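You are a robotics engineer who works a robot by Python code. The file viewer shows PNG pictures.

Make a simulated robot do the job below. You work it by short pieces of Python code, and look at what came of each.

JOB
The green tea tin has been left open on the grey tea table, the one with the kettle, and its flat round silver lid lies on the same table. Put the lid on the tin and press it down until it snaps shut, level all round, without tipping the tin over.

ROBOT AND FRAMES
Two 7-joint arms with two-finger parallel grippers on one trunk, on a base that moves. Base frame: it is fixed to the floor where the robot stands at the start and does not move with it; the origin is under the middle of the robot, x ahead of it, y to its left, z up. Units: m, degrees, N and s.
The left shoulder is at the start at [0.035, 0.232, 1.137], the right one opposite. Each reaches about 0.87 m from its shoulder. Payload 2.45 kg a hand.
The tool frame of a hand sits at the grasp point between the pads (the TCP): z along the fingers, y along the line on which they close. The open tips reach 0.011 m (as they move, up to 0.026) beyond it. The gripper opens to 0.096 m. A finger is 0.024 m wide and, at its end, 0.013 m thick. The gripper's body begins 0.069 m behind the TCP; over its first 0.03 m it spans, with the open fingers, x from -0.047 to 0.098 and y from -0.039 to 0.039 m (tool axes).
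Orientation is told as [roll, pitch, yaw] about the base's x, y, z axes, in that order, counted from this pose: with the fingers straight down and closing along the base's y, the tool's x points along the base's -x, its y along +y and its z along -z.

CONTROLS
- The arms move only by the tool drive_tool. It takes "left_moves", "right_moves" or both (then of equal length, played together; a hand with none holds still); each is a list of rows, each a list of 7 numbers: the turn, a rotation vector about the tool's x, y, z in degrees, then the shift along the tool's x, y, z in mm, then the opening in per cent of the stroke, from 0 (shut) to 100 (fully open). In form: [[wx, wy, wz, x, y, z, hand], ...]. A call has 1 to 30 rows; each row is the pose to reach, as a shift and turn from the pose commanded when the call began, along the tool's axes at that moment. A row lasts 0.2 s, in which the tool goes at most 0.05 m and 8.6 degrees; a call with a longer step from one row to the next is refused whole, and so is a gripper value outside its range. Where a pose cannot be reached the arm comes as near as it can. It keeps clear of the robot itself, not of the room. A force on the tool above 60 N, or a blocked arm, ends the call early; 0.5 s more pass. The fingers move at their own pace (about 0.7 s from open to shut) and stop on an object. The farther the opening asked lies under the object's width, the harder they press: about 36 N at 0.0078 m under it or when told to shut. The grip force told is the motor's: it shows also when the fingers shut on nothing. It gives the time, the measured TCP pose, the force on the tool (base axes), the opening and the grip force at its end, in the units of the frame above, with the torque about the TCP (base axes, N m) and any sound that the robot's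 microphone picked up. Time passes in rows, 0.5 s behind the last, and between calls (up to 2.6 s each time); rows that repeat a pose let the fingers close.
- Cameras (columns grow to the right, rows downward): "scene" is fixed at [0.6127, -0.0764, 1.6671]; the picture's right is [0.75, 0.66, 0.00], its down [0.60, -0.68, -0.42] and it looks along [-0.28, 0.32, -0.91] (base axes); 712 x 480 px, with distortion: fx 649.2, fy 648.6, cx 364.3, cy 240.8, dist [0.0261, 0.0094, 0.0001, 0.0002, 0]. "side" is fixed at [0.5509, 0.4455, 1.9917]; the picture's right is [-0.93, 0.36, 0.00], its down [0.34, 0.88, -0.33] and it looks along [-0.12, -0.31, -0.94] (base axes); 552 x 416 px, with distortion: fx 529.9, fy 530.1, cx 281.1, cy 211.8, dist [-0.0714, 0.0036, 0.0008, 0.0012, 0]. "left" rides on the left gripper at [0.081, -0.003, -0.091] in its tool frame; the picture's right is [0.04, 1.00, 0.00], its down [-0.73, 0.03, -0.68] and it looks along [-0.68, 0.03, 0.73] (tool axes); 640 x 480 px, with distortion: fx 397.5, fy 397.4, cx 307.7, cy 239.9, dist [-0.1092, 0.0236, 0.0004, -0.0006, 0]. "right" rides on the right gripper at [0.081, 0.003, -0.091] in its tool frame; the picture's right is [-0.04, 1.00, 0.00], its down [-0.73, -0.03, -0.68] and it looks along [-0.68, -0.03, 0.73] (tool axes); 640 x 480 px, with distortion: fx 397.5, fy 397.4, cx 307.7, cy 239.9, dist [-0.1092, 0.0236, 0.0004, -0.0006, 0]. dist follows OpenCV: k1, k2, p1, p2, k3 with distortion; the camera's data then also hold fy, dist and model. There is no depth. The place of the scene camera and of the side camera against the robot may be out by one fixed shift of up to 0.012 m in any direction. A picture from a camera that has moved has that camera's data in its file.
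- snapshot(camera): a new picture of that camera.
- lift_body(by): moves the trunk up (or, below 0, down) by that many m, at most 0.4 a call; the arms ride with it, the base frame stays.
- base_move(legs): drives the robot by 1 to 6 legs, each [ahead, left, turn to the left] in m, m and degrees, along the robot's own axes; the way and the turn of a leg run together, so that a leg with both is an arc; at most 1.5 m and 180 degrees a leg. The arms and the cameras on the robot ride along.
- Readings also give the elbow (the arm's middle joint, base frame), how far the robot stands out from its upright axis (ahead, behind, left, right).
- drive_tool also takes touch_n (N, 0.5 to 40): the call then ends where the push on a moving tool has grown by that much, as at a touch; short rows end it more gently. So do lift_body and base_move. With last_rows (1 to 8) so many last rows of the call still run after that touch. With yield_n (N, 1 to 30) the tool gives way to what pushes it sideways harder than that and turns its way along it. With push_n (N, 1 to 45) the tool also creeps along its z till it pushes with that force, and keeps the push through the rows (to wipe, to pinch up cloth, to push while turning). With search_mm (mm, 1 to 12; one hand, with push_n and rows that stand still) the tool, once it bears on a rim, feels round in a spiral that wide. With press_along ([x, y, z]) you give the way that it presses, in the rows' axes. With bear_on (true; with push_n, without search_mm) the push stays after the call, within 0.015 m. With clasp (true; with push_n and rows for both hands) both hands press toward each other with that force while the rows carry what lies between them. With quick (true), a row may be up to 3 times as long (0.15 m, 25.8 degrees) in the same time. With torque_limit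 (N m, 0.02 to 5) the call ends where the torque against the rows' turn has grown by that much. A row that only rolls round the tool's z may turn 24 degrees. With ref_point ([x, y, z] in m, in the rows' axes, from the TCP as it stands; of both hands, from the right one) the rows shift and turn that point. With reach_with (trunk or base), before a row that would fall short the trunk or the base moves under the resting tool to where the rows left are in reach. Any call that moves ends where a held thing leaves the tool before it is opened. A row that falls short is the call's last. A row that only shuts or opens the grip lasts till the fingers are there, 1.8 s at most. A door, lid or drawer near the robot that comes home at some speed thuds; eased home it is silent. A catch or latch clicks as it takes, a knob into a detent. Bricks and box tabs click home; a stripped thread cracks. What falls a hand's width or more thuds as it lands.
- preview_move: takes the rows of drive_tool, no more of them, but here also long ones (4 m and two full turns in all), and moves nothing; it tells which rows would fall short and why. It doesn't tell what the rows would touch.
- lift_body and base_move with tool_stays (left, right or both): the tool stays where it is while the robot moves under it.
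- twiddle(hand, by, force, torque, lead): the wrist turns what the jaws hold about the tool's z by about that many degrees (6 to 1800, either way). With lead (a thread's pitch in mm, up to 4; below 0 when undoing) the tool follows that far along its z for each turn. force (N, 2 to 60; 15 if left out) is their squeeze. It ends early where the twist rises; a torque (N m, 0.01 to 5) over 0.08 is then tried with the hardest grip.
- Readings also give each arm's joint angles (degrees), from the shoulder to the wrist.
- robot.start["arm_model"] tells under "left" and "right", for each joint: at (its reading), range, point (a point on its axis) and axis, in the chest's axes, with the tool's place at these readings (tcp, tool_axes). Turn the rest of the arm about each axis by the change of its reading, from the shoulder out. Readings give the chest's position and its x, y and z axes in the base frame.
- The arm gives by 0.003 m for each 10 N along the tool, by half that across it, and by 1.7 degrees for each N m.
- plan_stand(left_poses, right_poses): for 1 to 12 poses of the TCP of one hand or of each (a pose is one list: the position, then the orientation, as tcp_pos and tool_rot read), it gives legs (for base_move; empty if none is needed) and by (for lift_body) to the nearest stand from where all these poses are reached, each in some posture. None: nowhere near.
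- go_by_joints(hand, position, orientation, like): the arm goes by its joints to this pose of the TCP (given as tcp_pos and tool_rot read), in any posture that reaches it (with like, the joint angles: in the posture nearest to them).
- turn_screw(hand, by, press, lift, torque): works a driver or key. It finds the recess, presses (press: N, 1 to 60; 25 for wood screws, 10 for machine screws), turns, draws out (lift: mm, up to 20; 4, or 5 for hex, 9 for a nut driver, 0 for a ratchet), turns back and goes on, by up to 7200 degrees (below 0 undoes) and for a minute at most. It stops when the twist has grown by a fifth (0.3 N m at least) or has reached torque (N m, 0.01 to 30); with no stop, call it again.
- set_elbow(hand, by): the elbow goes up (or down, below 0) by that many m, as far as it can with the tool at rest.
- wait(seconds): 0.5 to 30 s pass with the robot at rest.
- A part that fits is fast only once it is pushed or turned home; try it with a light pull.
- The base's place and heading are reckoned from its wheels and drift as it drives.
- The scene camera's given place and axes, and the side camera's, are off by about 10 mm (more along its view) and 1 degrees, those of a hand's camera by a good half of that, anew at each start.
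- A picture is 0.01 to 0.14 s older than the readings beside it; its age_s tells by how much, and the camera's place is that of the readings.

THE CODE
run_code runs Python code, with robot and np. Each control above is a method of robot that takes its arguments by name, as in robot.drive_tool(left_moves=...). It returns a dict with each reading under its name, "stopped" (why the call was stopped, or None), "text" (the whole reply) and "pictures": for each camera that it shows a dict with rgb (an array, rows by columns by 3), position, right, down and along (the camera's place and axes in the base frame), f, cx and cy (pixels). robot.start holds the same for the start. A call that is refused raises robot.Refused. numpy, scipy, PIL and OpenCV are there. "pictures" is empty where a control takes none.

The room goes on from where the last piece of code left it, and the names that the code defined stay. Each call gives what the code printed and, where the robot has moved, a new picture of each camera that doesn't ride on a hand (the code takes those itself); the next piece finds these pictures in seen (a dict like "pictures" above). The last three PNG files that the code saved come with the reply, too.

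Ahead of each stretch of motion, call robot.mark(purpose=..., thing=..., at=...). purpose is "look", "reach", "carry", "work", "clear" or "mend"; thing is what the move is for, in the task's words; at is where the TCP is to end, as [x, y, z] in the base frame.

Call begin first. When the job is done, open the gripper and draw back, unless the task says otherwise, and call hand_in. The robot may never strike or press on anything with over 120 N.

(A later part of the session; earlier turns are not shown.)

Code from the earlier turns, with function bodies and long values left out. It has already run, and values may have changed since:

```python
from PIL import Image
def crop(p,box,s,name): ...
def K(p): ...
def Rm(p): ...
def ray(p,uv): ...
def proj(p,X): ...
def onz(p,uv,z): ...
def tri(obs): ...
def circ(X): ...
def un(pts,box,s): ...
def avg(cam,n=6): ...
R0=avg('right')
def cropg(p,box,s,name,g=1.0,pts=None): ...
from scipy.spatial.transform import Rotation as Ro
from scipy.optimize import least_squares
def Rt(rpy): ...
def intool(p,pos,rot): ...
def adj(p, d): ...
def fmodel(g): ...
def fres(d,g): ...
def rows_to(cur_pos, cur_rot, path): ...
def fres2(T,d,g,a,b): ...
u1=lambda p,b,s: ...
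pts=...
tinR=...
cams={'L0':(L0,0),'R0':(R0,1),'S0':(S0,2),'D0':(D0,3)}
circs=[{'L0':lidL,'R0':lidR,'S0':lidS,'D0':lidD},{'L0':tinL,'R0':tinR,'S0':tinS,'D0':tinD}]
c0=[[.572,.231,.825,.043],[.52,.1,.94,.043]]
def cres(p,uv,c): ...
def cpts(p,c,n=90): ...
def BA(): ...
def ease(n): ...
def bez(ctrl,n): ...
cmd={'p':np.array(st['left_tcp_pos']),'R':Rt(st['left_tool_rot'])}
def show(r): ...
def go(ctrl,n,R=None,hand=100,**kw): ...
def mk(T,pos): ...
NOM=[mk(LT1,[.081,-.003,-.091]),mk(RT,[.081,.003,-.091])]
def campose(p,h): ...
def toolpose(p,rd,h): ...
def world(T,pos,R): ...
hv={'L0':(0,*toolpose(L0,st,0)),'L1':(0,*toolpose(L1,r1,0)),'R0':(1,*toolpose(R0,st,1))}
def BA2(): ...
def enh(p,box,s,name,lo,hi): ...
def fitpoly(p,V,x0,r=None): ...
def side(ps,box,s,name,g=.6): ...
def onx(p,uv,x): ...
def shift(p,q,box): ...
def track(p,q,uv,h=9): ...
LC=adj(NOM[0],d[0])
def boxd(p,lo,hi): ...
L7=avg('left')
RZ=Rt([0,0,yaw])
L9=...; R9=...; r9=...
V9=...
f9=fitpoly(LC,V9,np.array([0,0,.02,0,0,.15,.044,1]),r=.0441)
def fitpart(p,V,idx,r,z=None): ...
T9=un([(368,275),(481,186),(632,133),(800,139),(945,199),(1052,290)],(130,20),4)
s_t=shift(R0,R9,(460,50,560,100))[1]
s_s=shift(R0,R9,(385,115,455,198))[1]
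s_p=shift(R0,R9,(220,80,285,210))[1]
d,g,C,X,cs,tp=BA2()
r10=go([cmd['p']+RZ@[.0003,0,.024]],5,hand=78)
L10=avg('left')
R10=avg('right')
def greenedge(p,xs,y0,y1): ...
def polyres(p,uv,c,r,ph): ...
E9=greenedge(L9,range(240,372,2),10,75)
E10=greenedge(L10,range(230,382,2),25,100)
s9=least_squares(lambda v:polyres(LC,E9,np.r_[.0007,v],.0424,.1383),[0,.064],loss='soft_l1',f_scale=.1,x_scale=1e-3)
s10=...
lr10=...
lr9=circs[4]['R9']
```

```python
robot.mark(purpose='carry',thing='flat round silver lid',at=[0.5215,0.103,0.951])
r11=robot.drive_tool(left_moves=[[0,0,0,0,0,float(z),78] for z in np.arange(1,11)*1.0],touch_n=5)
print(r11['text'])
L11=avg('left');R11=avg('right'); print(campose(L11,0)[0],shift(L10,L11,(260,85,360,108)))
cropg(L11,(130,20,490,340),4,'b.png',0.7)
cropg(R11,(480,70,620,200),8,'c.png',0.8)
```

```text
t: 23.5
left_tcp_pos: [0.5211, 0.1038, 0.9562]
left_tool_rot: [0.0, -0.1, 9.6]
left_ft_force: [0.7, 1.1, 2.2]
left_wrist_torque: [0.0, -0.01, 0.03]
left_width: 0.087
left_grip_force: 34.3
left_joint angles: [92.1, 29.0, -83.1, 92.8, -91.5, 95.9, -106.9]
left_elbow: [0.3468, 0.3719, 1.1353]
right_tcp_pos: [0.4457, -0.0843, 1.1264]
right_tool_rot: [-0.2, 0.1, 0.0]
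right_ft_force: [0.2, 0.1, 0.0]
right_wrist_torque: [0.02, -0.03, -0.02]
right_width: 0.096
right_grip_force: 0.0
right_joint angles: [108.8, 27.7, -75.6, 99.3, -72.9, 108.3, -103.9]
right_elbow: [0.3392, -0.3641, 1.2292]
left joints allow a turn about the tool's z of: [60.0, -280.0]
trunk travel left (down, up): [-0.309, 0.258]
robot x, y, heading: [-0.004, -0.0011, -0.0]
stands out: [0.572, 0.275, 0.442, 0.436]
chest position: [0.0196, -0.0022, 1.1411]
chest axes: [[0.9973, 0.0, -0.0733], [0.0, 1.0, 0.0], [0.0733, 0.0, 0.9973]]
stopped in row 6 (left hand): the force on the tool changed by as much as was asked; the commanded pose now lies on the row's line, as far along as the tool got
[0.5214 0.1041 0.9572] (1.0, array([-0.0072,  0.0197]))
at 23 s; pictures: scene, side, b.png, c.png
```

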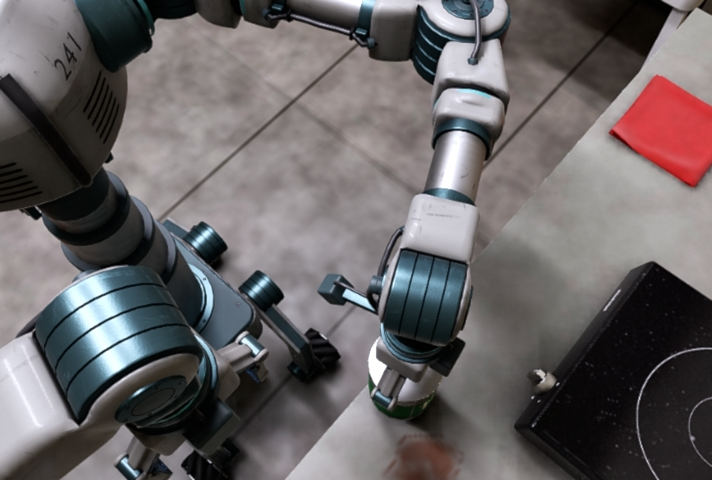

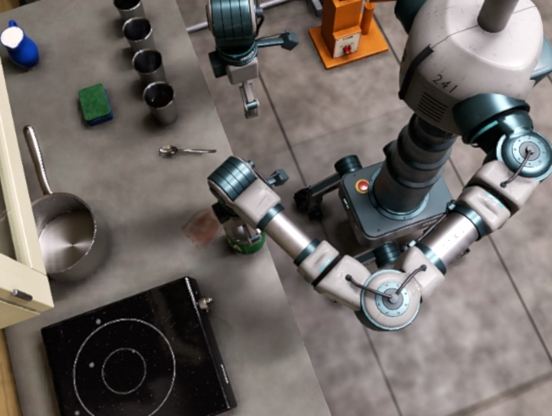

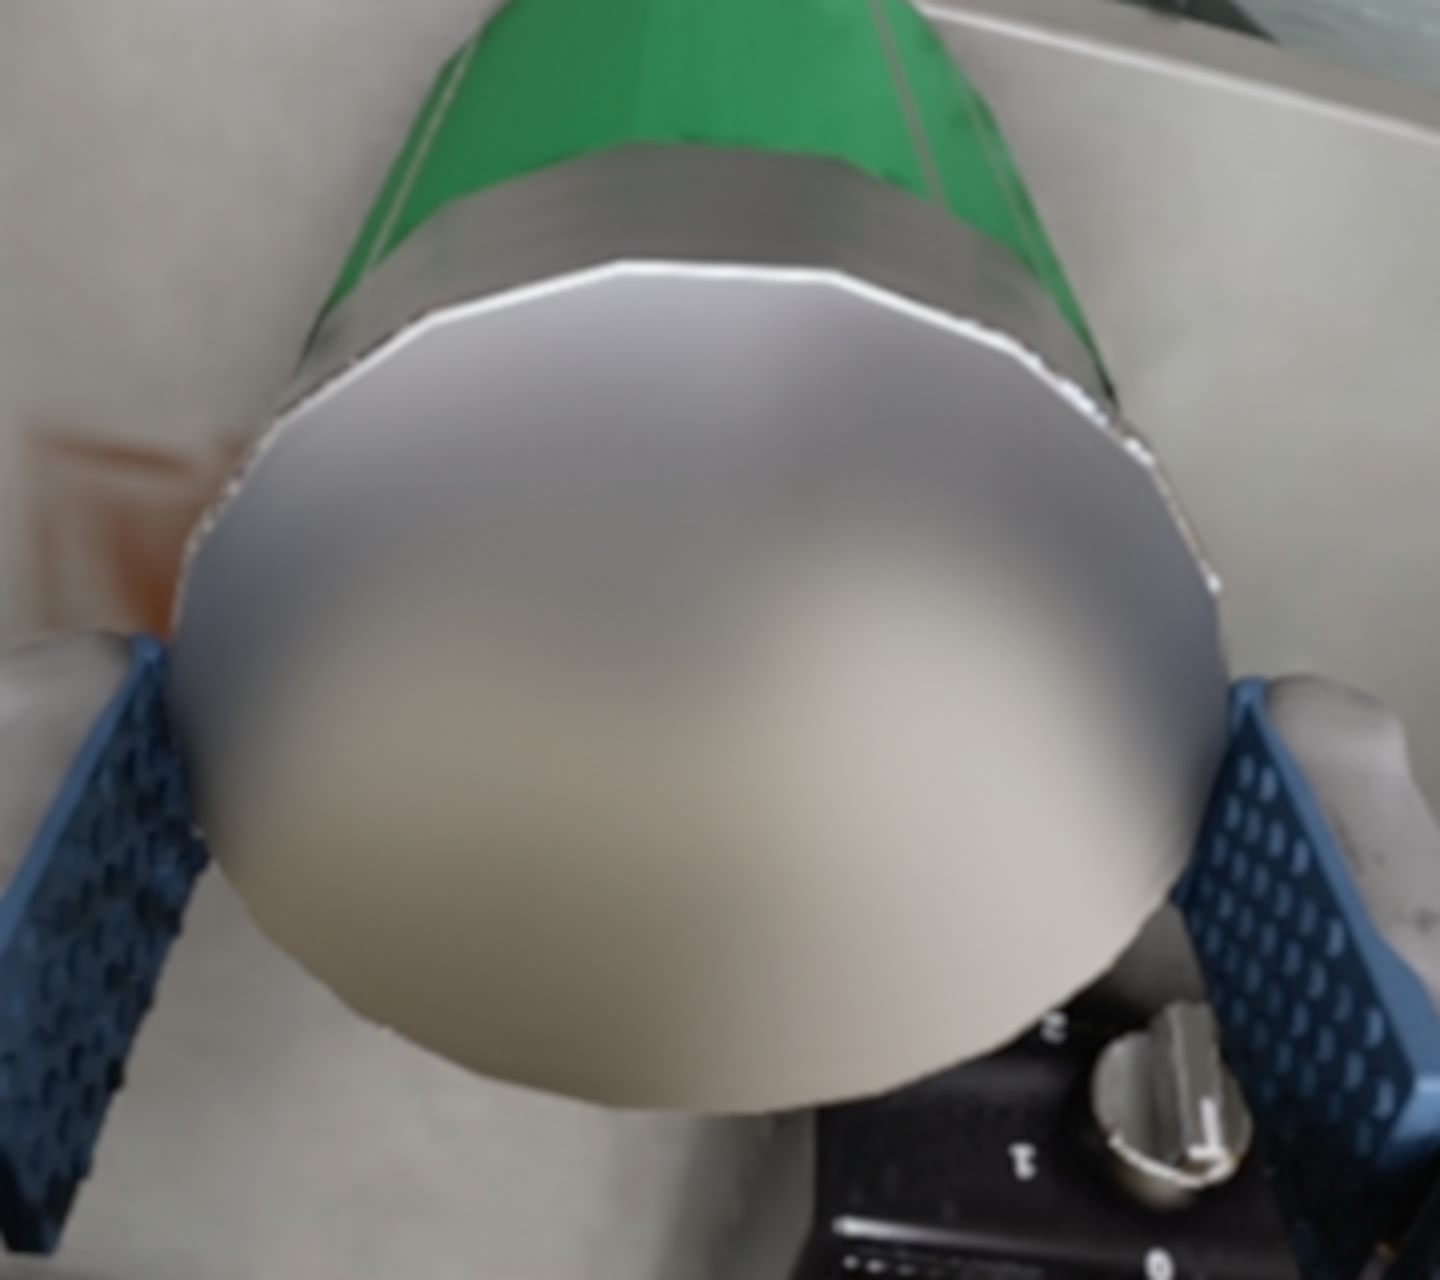

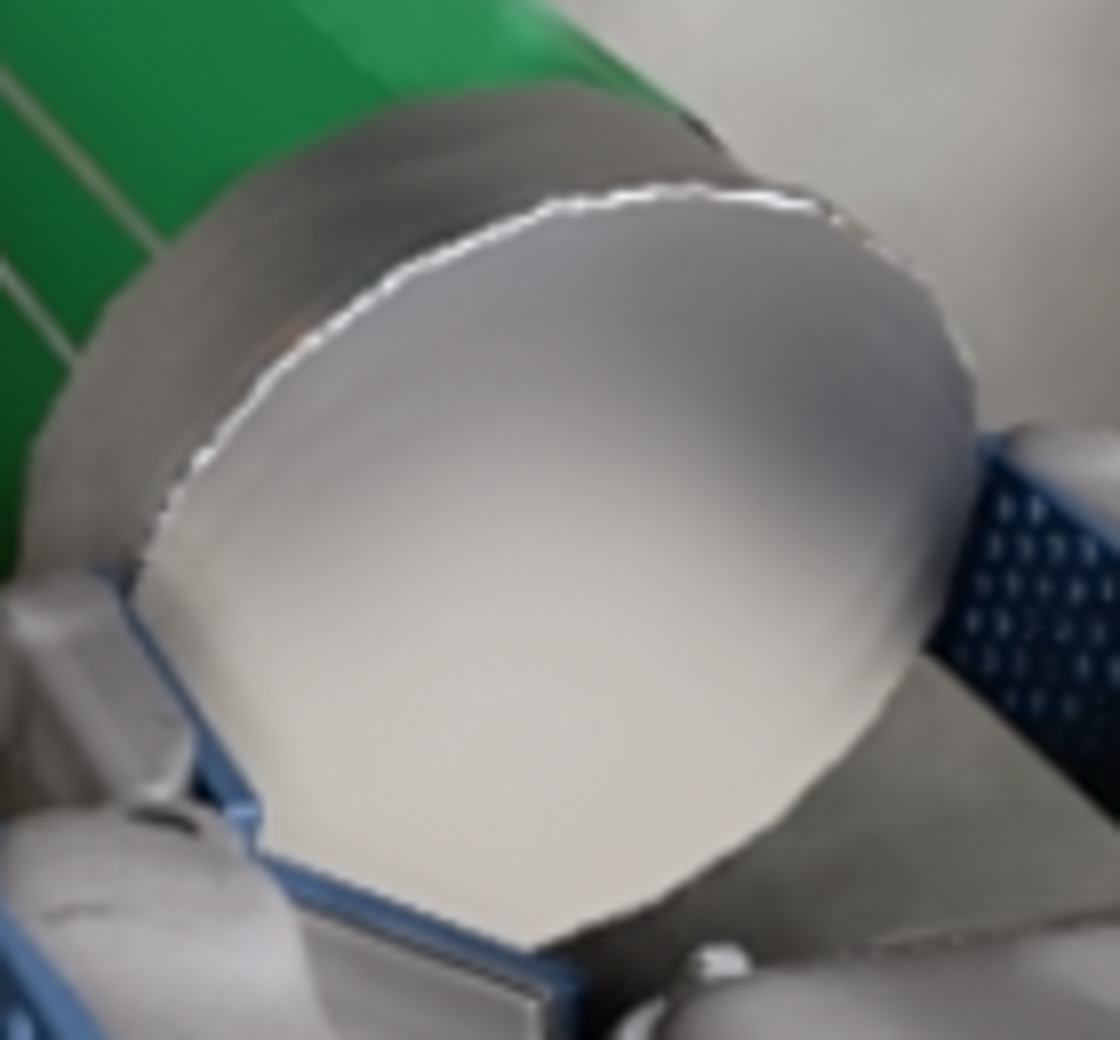

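```python
robot.mark(purpose='work',thing='flat round silver lid',at=[0.5215,0.103,0.952])
r12=robot.drive_tool(left_moves=[[0,0,0,0,0,0,78]]*4,push_n=28)
print(r12['text'])
L12=avg('left');R12=avg('right'); print(campose(L12,0)[0])
try: print(shift(L10,L12,(260,85,360,108)))
except Exception as e: print(e)
cropg(L12,(130,20,490,340),4,'b.png',0.7)
cropg(R12,(480,70,620,200),8,'c.png',0.8)
```

```text
t: 24.7
left_tcp_pos: [0.522, 0.1026, 0.9534]
left_tool_rot: [-0.2, -0.3, 9.4]
left_ft_force: [-1.3, 0.7, 25.5]
left_mean force: [-0.43, 0.21, 18.66]
left_wrist_torque: [0.02, 0.05, -0.04]
left_width: 0.087
left_grip_force: 35.5
left_joint angles: [91.7, 28.9, -83.2, 92.3, -92.0, 95.4, -107.3]
left_elbow: [0.3495, 0.3717, 1.1327]
right_tcp_pos: [0.4445, -0.0835, 1.128]
right_tool_rot: [-0.2, 0.0, 0.0]
right_ft_force: [0.4, 0.1, -0.4]
right_mean force: [-0.18, 0.11, -0.3]
right_wrist_torque: [0.03, -0.01, -0.01]
right_width: 0.096
right_grip_force: 0.0
right_joint angles: [108.7, 27.6, -75.7, 99.1, -73.1, 108.3, -104.2]
right_elbow: [0.3397, -0.3655, 1.2311]
left joints allow a turn about the tool's z of: [60.0, -280.0]
trunk travel left (down, up): [-0.309, 0.258]
robot x, y, heading: [-0.004, -0.0011, -0.0]
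stands out: [0.571, 0.275, 0.441, 0.436]
chest position: [0.0177, -0.0002, 1.1402]
chest axes: [[0.9975, 0.0, -0.0704], [0.0, 1.0, 0.0003], [0.0704, -0.0003, 0.9975]]
heard: snap
[0.5215 0.1025 0.9544]
(0.996, array([-0.2169,  1.8554]))
at 25 s; pictures: scene, side, b.png, c.png
```

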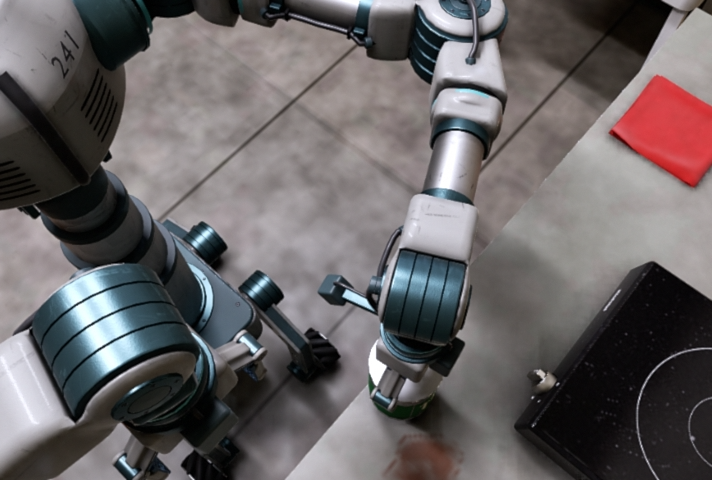

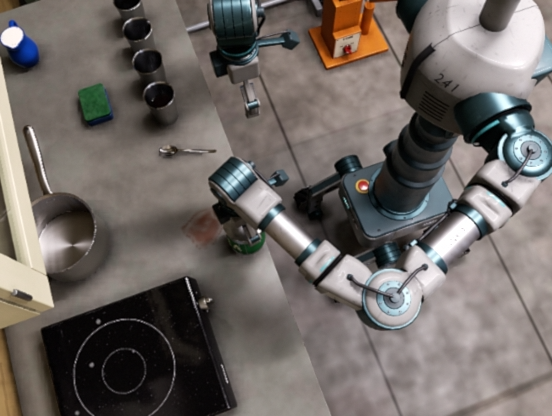

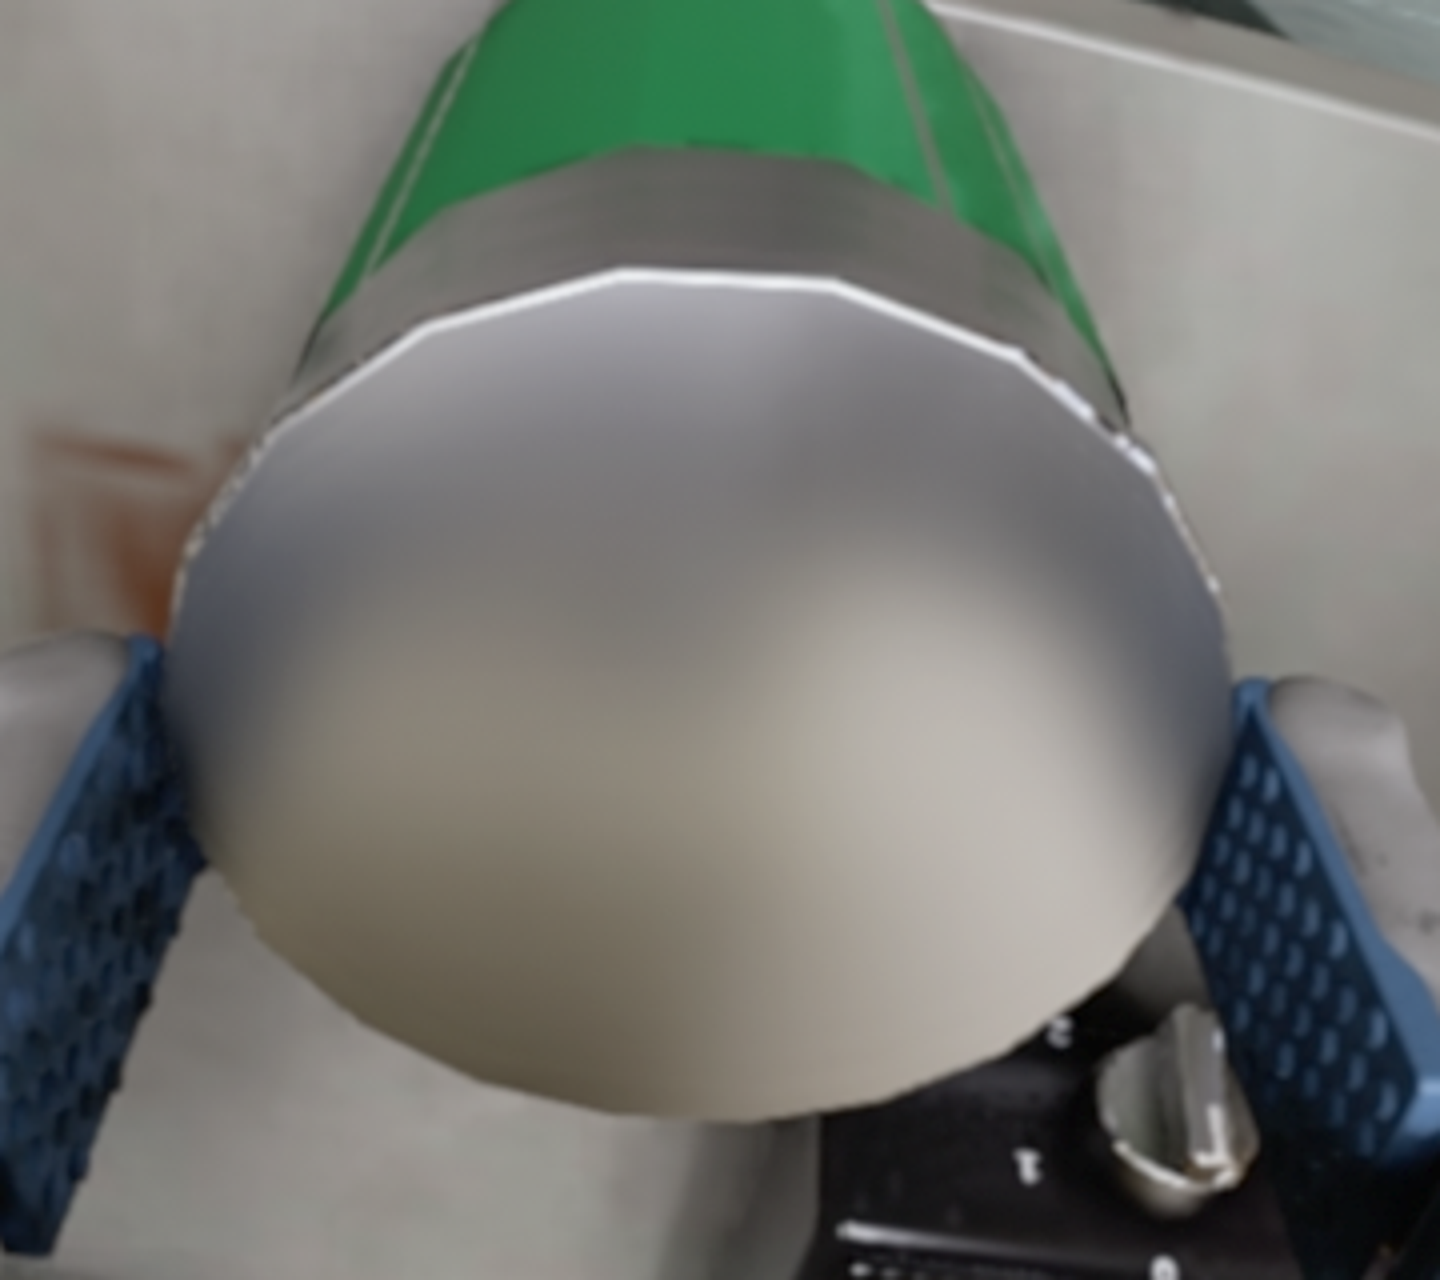

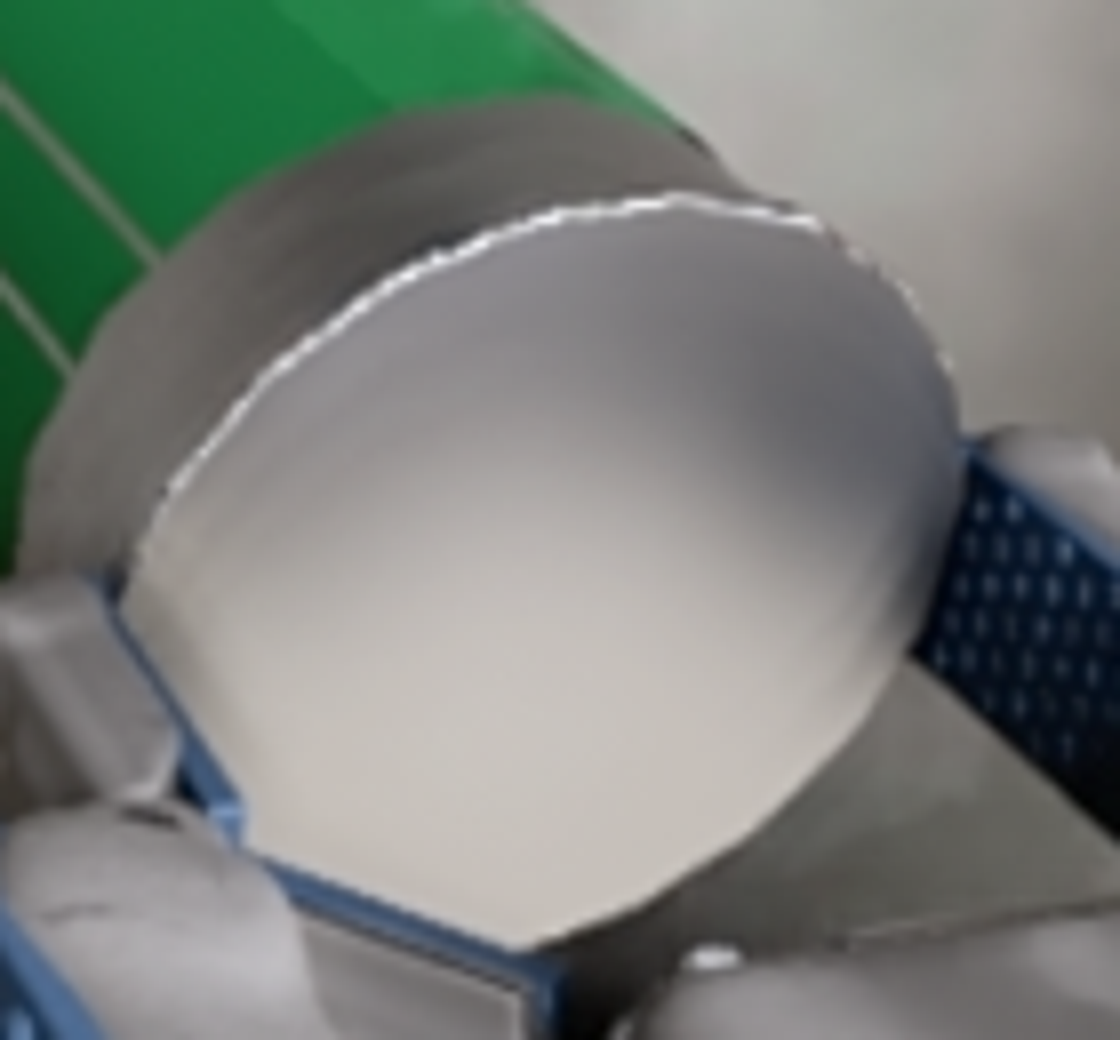

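```python
V12=un([(838,278),(1025,352),(1156,465),(1224,610),(1232,750),(1194,873),(1116,976),(1010,1053),(886,1103),(752,1124),(616,1117),(478,1081),(353,1020),(256,936),(188,828),(159,697),(183,556),(275,426),(420,324),(618,267)],(130,20),4)
f12=fitpoly(LC,V12,np.array([0,0,.02,0,0,.15,.044,1]),r=.0441);print(f12)
Rw=toolpose(L12,r12,0)[1];nrm=Rw@Ro.from_rotvec([*f12[0][3:5],0]).apply([0,0,-1.]);print('lid normal',nrm,np.degrees(np.arccos(nrm[2])))
robot.mark(purpose='work',thing='flat round silver lid',at=[0.5215,0.103,0.957])
r13=robot.drive_tool(left_moves=[[0,0,0,0,0,-float(z),78] for z in (2,4.5,6)])
show(r13)
R13=avg('right',3);S13=avg('scene',3);L13=avg('left',3)
def rel(Rq): return shift(R11,Rq,(462,55,520,95))[1]-shift(R11,Rq,(385,115,450,198))[1]
print('tin vs table',rel(R12),rel(R13))
```

```text
(array([ 0.0003, -0.    ,  0.0131, -0.0104,  0.0051,  0.1631,  0.044 ]), np.float64(0.7216598986468089))
lid normal [ 0.0017 -0.0068  1.    ] 0.3992945528392773
t 25.4
stopped None
left_tcp_pos [0.5224, 0.1024, 0.9543]
left_tool_rot [-0.4, -0.3, 9.5]
left_ft_force [-0.2, 1.9, 11.9]
left_wrist_torque [-0.09, -0.12, -0.03]
left_width 0.087
left_grip_force 34.6
left_joint angles [91.7, 29.1, -83.1, 92.7, -92.0, 95.3, -107.1]
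right_tcp_pos [0.4446, -0.0831, 1.127]
right_tool_rot [-0.2, 0.1, 0.0]
chest position [0.0171, -0.0002, 1.1403]
tin vs table [-0.1303  0.6658] [-0.1981  0.3793]
at 25 s; pictures: scene, side
```

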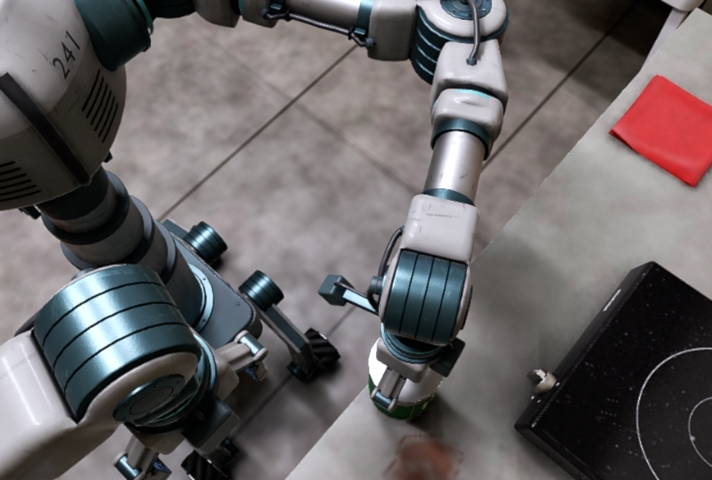

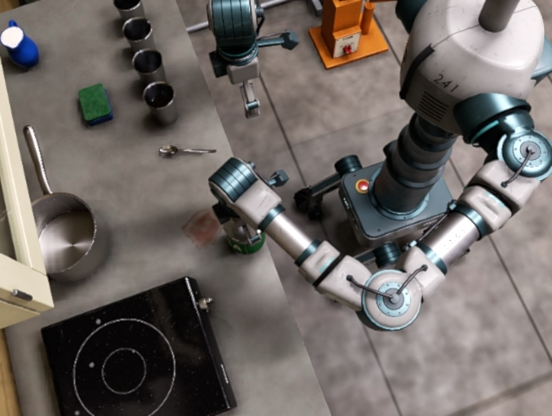

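```python
r14=robot.drive_tool(left_moves=[[0,0,0,0,0,-float(z),78] for z in (3,6,8)])
print(r14['text'])
R14=avg('right',3);L14=avg('left',3)
print('tin vs table',rel(R14),'label in left cam',shift(L13,L14,(220,40,400,80)),'lid',shift(L13,L14,(260,85,360,108)),campose(L14,0)[0])
side([R13,R14],(440,30,620,200),4,'a.png',.8)
```

```text
t: 26.2
left_tcp_pos: [0.5233, 0.1047, 0.9548]
left_tool_rot: [0.0, 0.0, 9.5]
left_ft_force: [-0.2, -0.5, -0.2]
left_wrist_torque: [0.04, -0.02, -0.03]
left_width: 0.087
left_grip_force: 34.2
left_joint angles: [92.0, 29.0, -83.1, 92.6, -91.7, 95.9, -107.1]
left_elbow: [0.3476, 0.375, 1.1325]
right_tcp_pos: [0.4441, -0.0842, 1.1291]
right_tool_rot: [-0.2, 0.1, 0.0]
right_ft_force: [-0.3, 0.6, -0.6]
right_wrist_torque: [0.0, -0.01, 0.03]
right_width: 0.096
right_grip_force: 0.0
right_joint angles: [108.8, 27.7, -75.6, 99.3, -72.9, 108.4, -103.9]
right_elbow: [0.3425, -0.368, 1.2293]
left joints allow a turn about the tool's z of: [60.0, -280.0]
trunk travel left (down, up): [-0.309, 0.258]
robot x, y, heading: [-0.004, -0.0011, -0.0]
stands out: [0.574, 0.275, 0.442, 0.436]
chest position: [0.0189, 0.0012, 1.1402]
chest axes: [[0.9973, 0.0, -0.0738], [0.0, 1.0, -0.0001], [0.0738, 0.0001, 0.9973]]
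tin vs table [1.8293 0.6035] label in left cam (0.993, array([-0.0298,  0.0537])) lid (0.998, array([ 0.0015, -0.1285])) [0.5229 0.1041 0.9548]
at 26 s; pictures: scene, side, a.png
```

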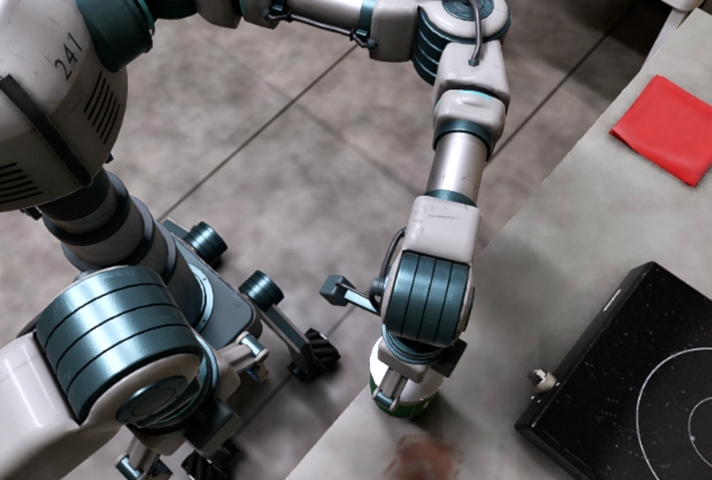

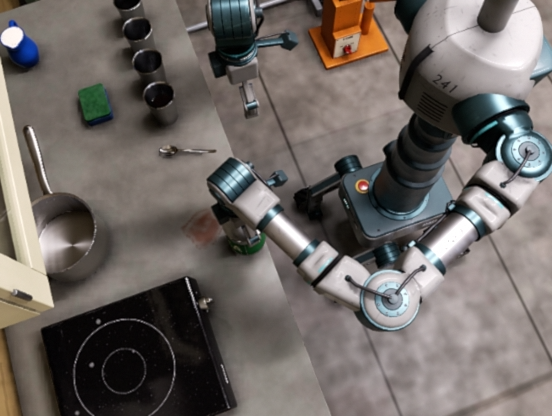

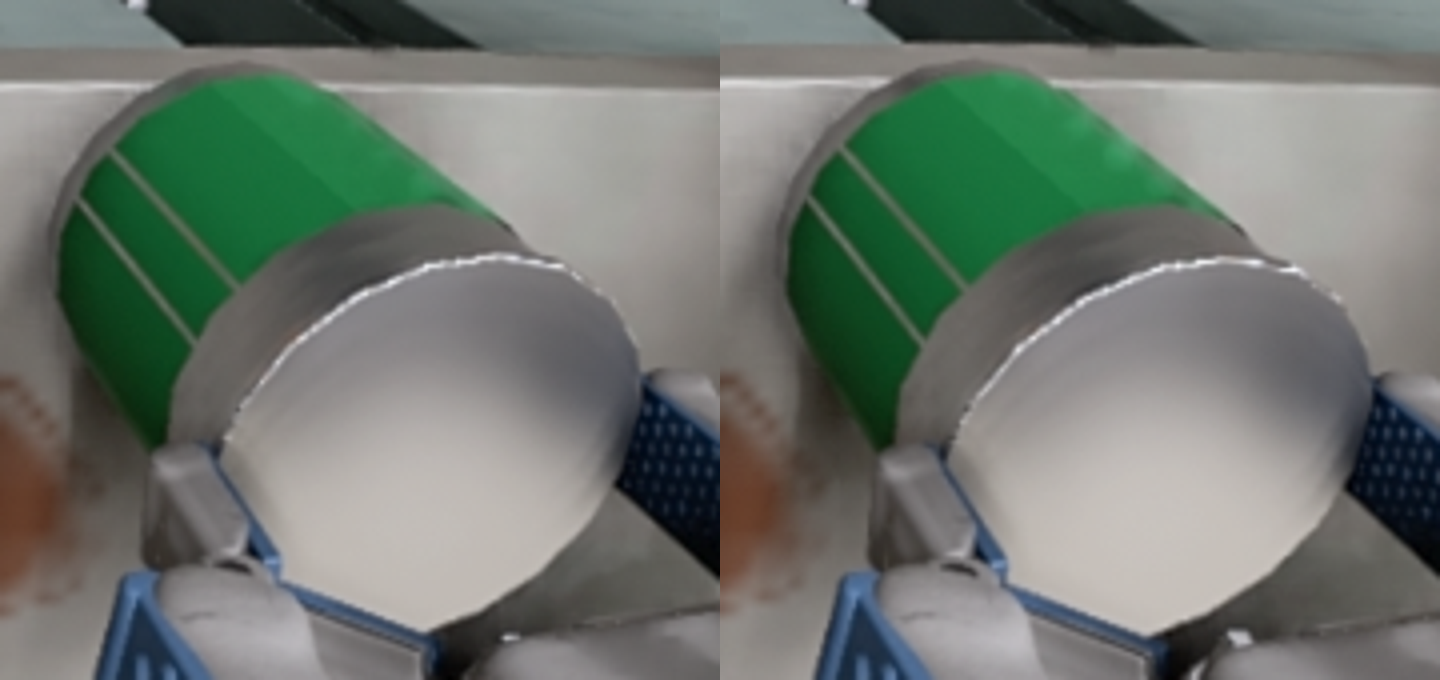

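```python
r15=robot.drive_tool(left_moves=[[0,0,0,0,0,-float(z),78] for z in (1.5,3)])
show(r15)
R15=avg('right',3);L15=avg('left',3)
print('tin vs table',rel(R15),'label in left cam',shift(L13,L15,(220,40,400,80)),'lid',shift(L13,L15,(260,85,360,108)),campose(L15,0)[0], 'heard' in r15['text'])
```

```text
t 27.0
stopped None
left_tcp_pos [0.5225, 0.1033, 0.9583]
left_tool_rot [0.0, -0.1, 9.5]
left_ft_force [-0.2, 0.0, -1.5]
left_wrist_torque [0.04, 0.01, -0.01]
left_width 0.087
left_grip_force 34.1
left_joint angles [92.3, 28.9, -82.9, 92.5, -91.4, 96.3, -107.0]
right_tcp_pos [0.4439, -0.0841, 1.1292]
right_tool_rot [-0.2, 0.1, 0.0]
chest position [0.0189, 0.0012, 1.1403]
tin vs table [2.7123 2.3236] label in left cam (0.992, array([-0.0579,  0.0769])) lid (0.999, array([-0.0149, -0.1349])) [0.523  0.1035 0.9599] False
at 27 s; pictures: scene, side
```

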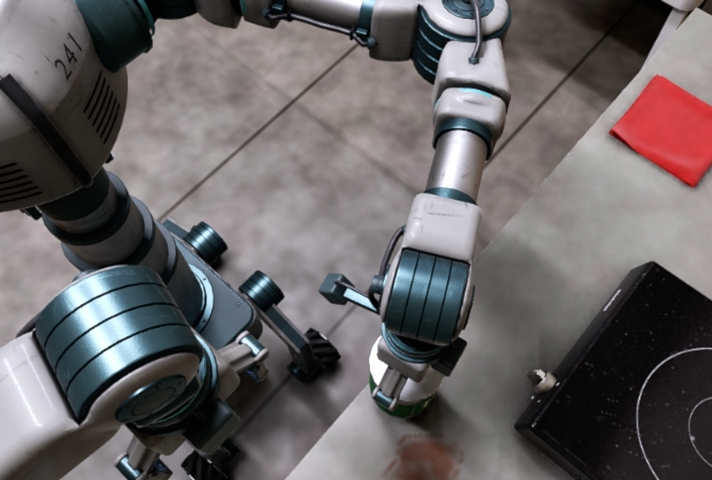

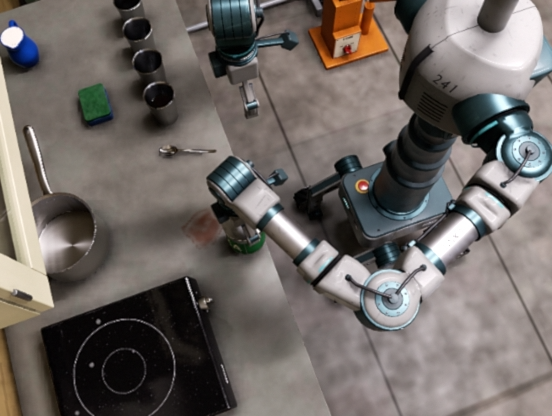

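```python
robot.mark(purpose='work',thing='green tea tin',at=[0.5225,0.1033,0.954])
r16=robot.drive_tool(left_moves=[[0,0,0,0,0,float(z),78] for z in (1.5,3,4.2,5.4,6.5,7.5)],touch_n=3.5)
show(r16)
if r16['stopped'] or r16['left_ft_force'][2]>1.5:
    cmd['p']=np.array(r16['left_tcp_pos']);cmd['R']=RZ
    end=np.array([.47,.18,1.09])
    robot.mark(purpose='clear',thing='green tea tin',at=[float(x) for x in end])
    r17=robot.drive_tool(left_moves=[[0,0,0,0,0,0,100]])
    print(r17['left_width'],r17['left_ft_force'])
    if r17['left_width']>.094:
        r18=go([cmd['p']+[0,0,.05],cmd['p']+[0,0,.10],end],9,hand=100)
        print(r18['text'])
        L18=avg('left');R18=avg('right');S18=avg('scene')
        Image.fromarray(L18['rgb']).resize((1280,960),Image.BICUBIC).save('a.png')
        cropg(R18,(440,30,640,230),5,'b.png',0.8)
        cropg(S18,(350,300,470,440),7,'c.png',0.8)
```

```text
t 28.9
stopped stopped in row 6 (left hand): the force on the tool changed by as much as was asked; the commanded pose now lies on the row's line, as far along as the tool got
left_tcp_pos [0.5228, 0.1035, 0.9537]
left_tool_rot [0.0, -0.1, 9.5]
left_ft_force [-0.6, -0.1, -0.1]
left_wrist_torque [0.02, 0.01, -0.03]
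left_width 0.087
left_grip_force 33.9
left_joint angles [91.9, 29.0, -83.1, 92.8, -91.8, 95.8, -107.0]
right_tcp_pos [0.4438, -0.0841, 1.129]
right_tool_rot [-0.2, 0.1, 0.0]
chest position [0.0187, 0.0013, 1.1403]
0.096 [0.1, -0.6, 0.3]
t: 31.8
left_tcp_pos: [0.4695, 0.1802, 1.0901]
left_tool_rot: [-0.1, 0.0, 9.5]
left_ft_force: [-0.5, 0.2, -0.4]
left_wrist_torque: [-0.02, -0.02, 0.0]
left_width: 0.096
left_grip_force: 0.0
left_joint angles: [108.9, 41.8, -82.8, 102.4, -75.2, 104.0, -107.4]
left_elbow: [0.3004, 0.4369, 1.2158]
right_tcp_pos: [0.4441, -0.0831, 1.1276]
right_tool_rot: [-0.2, 0.1, 0.0]
right_ft_force: [-0.1, -1.2, -0.9]
right_wrist_torque: [-0.01, 0.0, 0.01]
right_width: 0.096
right_grip_force: 0.1
right_joint angles: [108.7, 27.7, -75.5, 99.3, -73.0, 108.4, -103.9]
right_elbow: [0.3429, -0.3681, 1.2287]
left joints allow a turn about the tool's z of: [60.0, -300.0]
trunk travel left (down, up): [-0.309, 0.258]
robot x, y, heading: [-0.004, -0.0011, -0.0]
stands out: [0.521, 0.275, 0.51, 0.435]
chest position: [0.019, 0.0018, 1.1404]
chest axes: [[0.9973, 0.0, -0.0734], [0.0, 1.0, -0.0007], [0.0734, 0.0007, 0.9973]]
at 32 s; pictures: scene, side, a.png, b.png, c.png
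```

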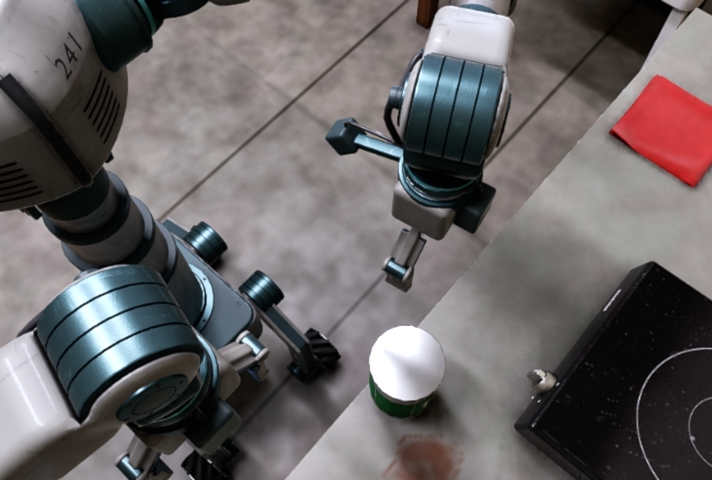

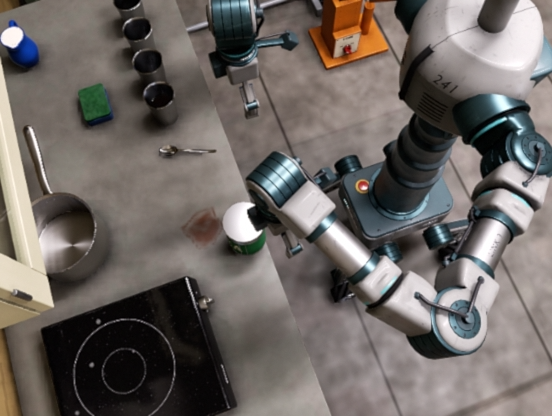

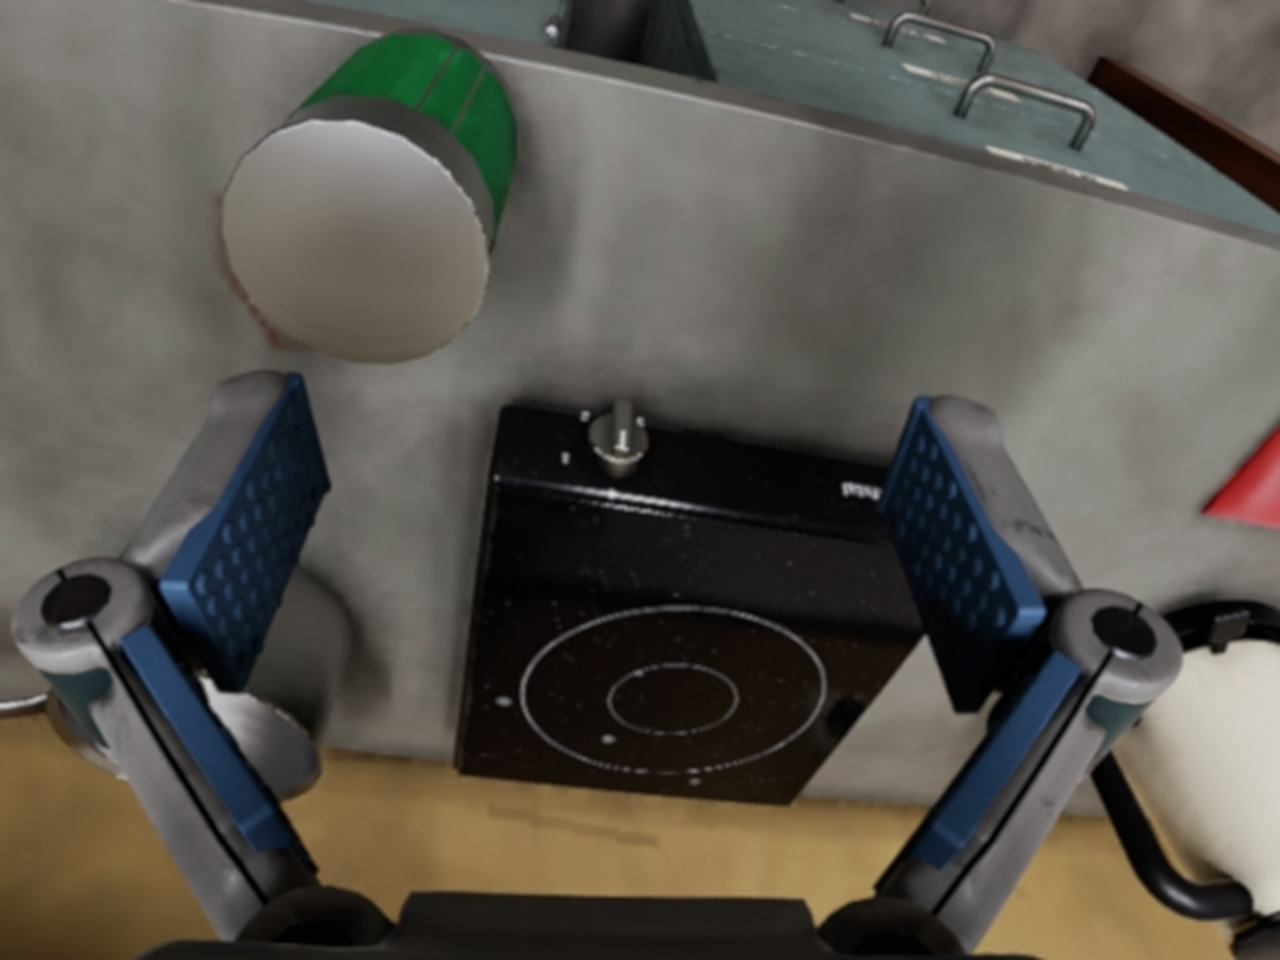

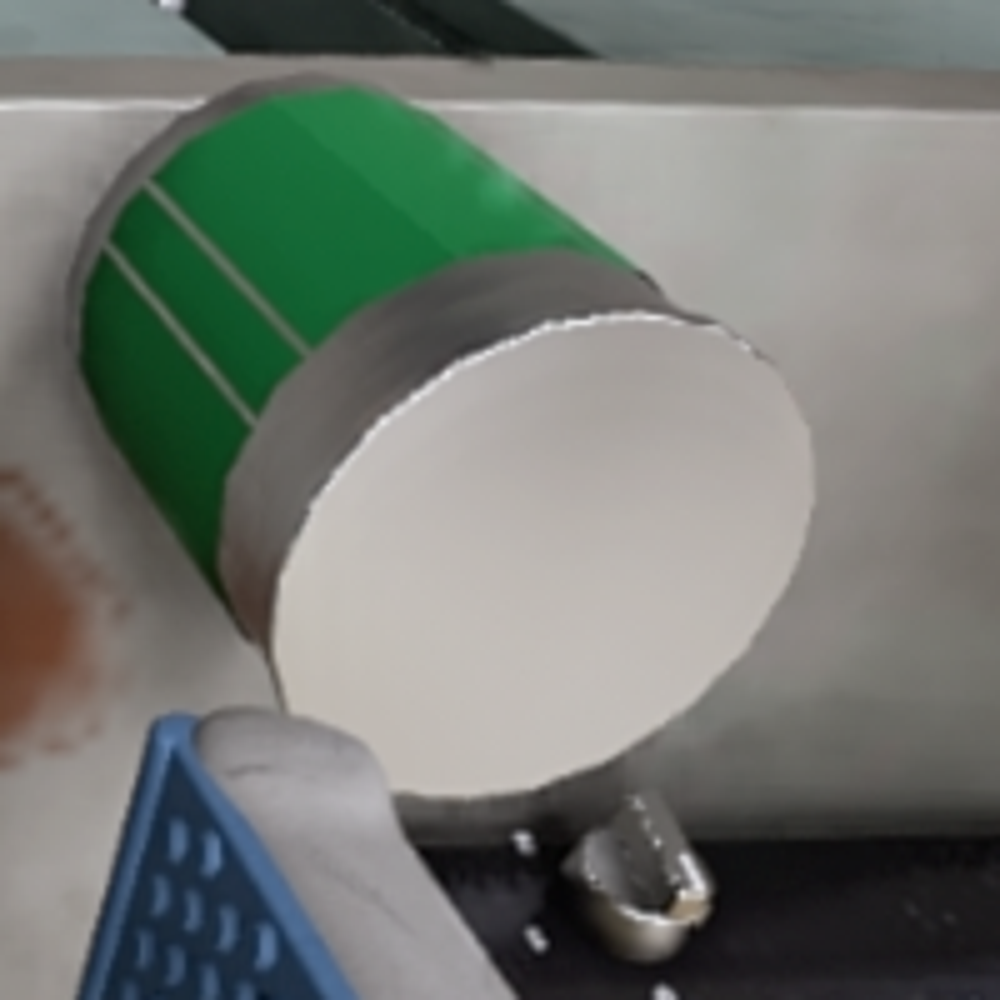

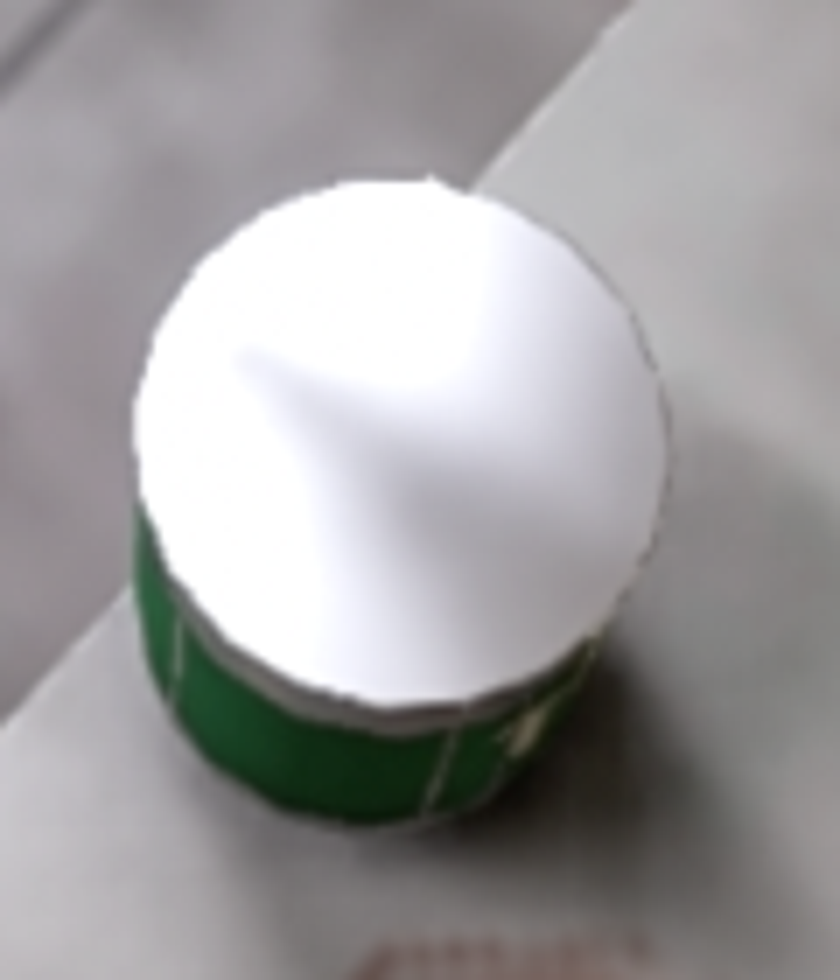

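```python
cR=world(adj(NOM[1],d[1]),*toolpose(R18,r18,1));cL=world(adj(NOM[0],d[0]),*toolpose(L18,r18,0))
uR=un([(625,312),(710,323),(775,363),(810,430),(812,510),(790,585),(745,655),(680,720),(610,767),(535,793),(450,800),(272,640),(280,580),(310,503),(370,428),(450,367),(540,323)],(440,30),5)
uL=un([(345,120),(395,133),(440,163),(473,205),(489,255),(484,298),(462,333),(425,356),(380,363),(335,358),(290,335),(250,298),(226,250),(223,205),(240,160),(285,126)],(0,0),2)
def tiltfit(p,uv):
    dd=ray(p,uv)
    def res(v):
        n=np.r_[v[3:5],1];t=((v[:3]-p['position'])@n)/(dd@n);return np.linalg.norm(p['position']+dd*t[:,None]-v[:3],axis=1)-.0439
    s=least_squares(res,[.522,.103,.94,0,0],x_scale=1e-3);return s.x[:3],np.degrees(s.x[3:]),s.fun.std()
print(tiltfit(cR,uR));print(tiltfit(cL,uL))
print('lid',circ(onz(cR,uR,.9405)),'foot',circ(onz(cR,un([(66,310),(85,222),(140,150),(215,100),(300,72),(360,80)],(440,30),5),.8175)))
```

```text
(array([0.5213, 0.1057, 0.9388]), array([-1.4487, -0.6841]), np.float64(0.00027264054722541905))
(array([0.52  , 0.1047, 0.9409]), array([ 0.7226, -0.2363]), np.float64(0.0001963512474883845))
lid (array([0.5207, 0.1045]), np.float64(0.044208412395871546)) foot (array([0.5193, 0.1031]), np.float64(0.04176403841725517))
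at 32 s; pictures: none, as the robot has not moved
```

Request:
hand_in()

```text
Handed in.
```

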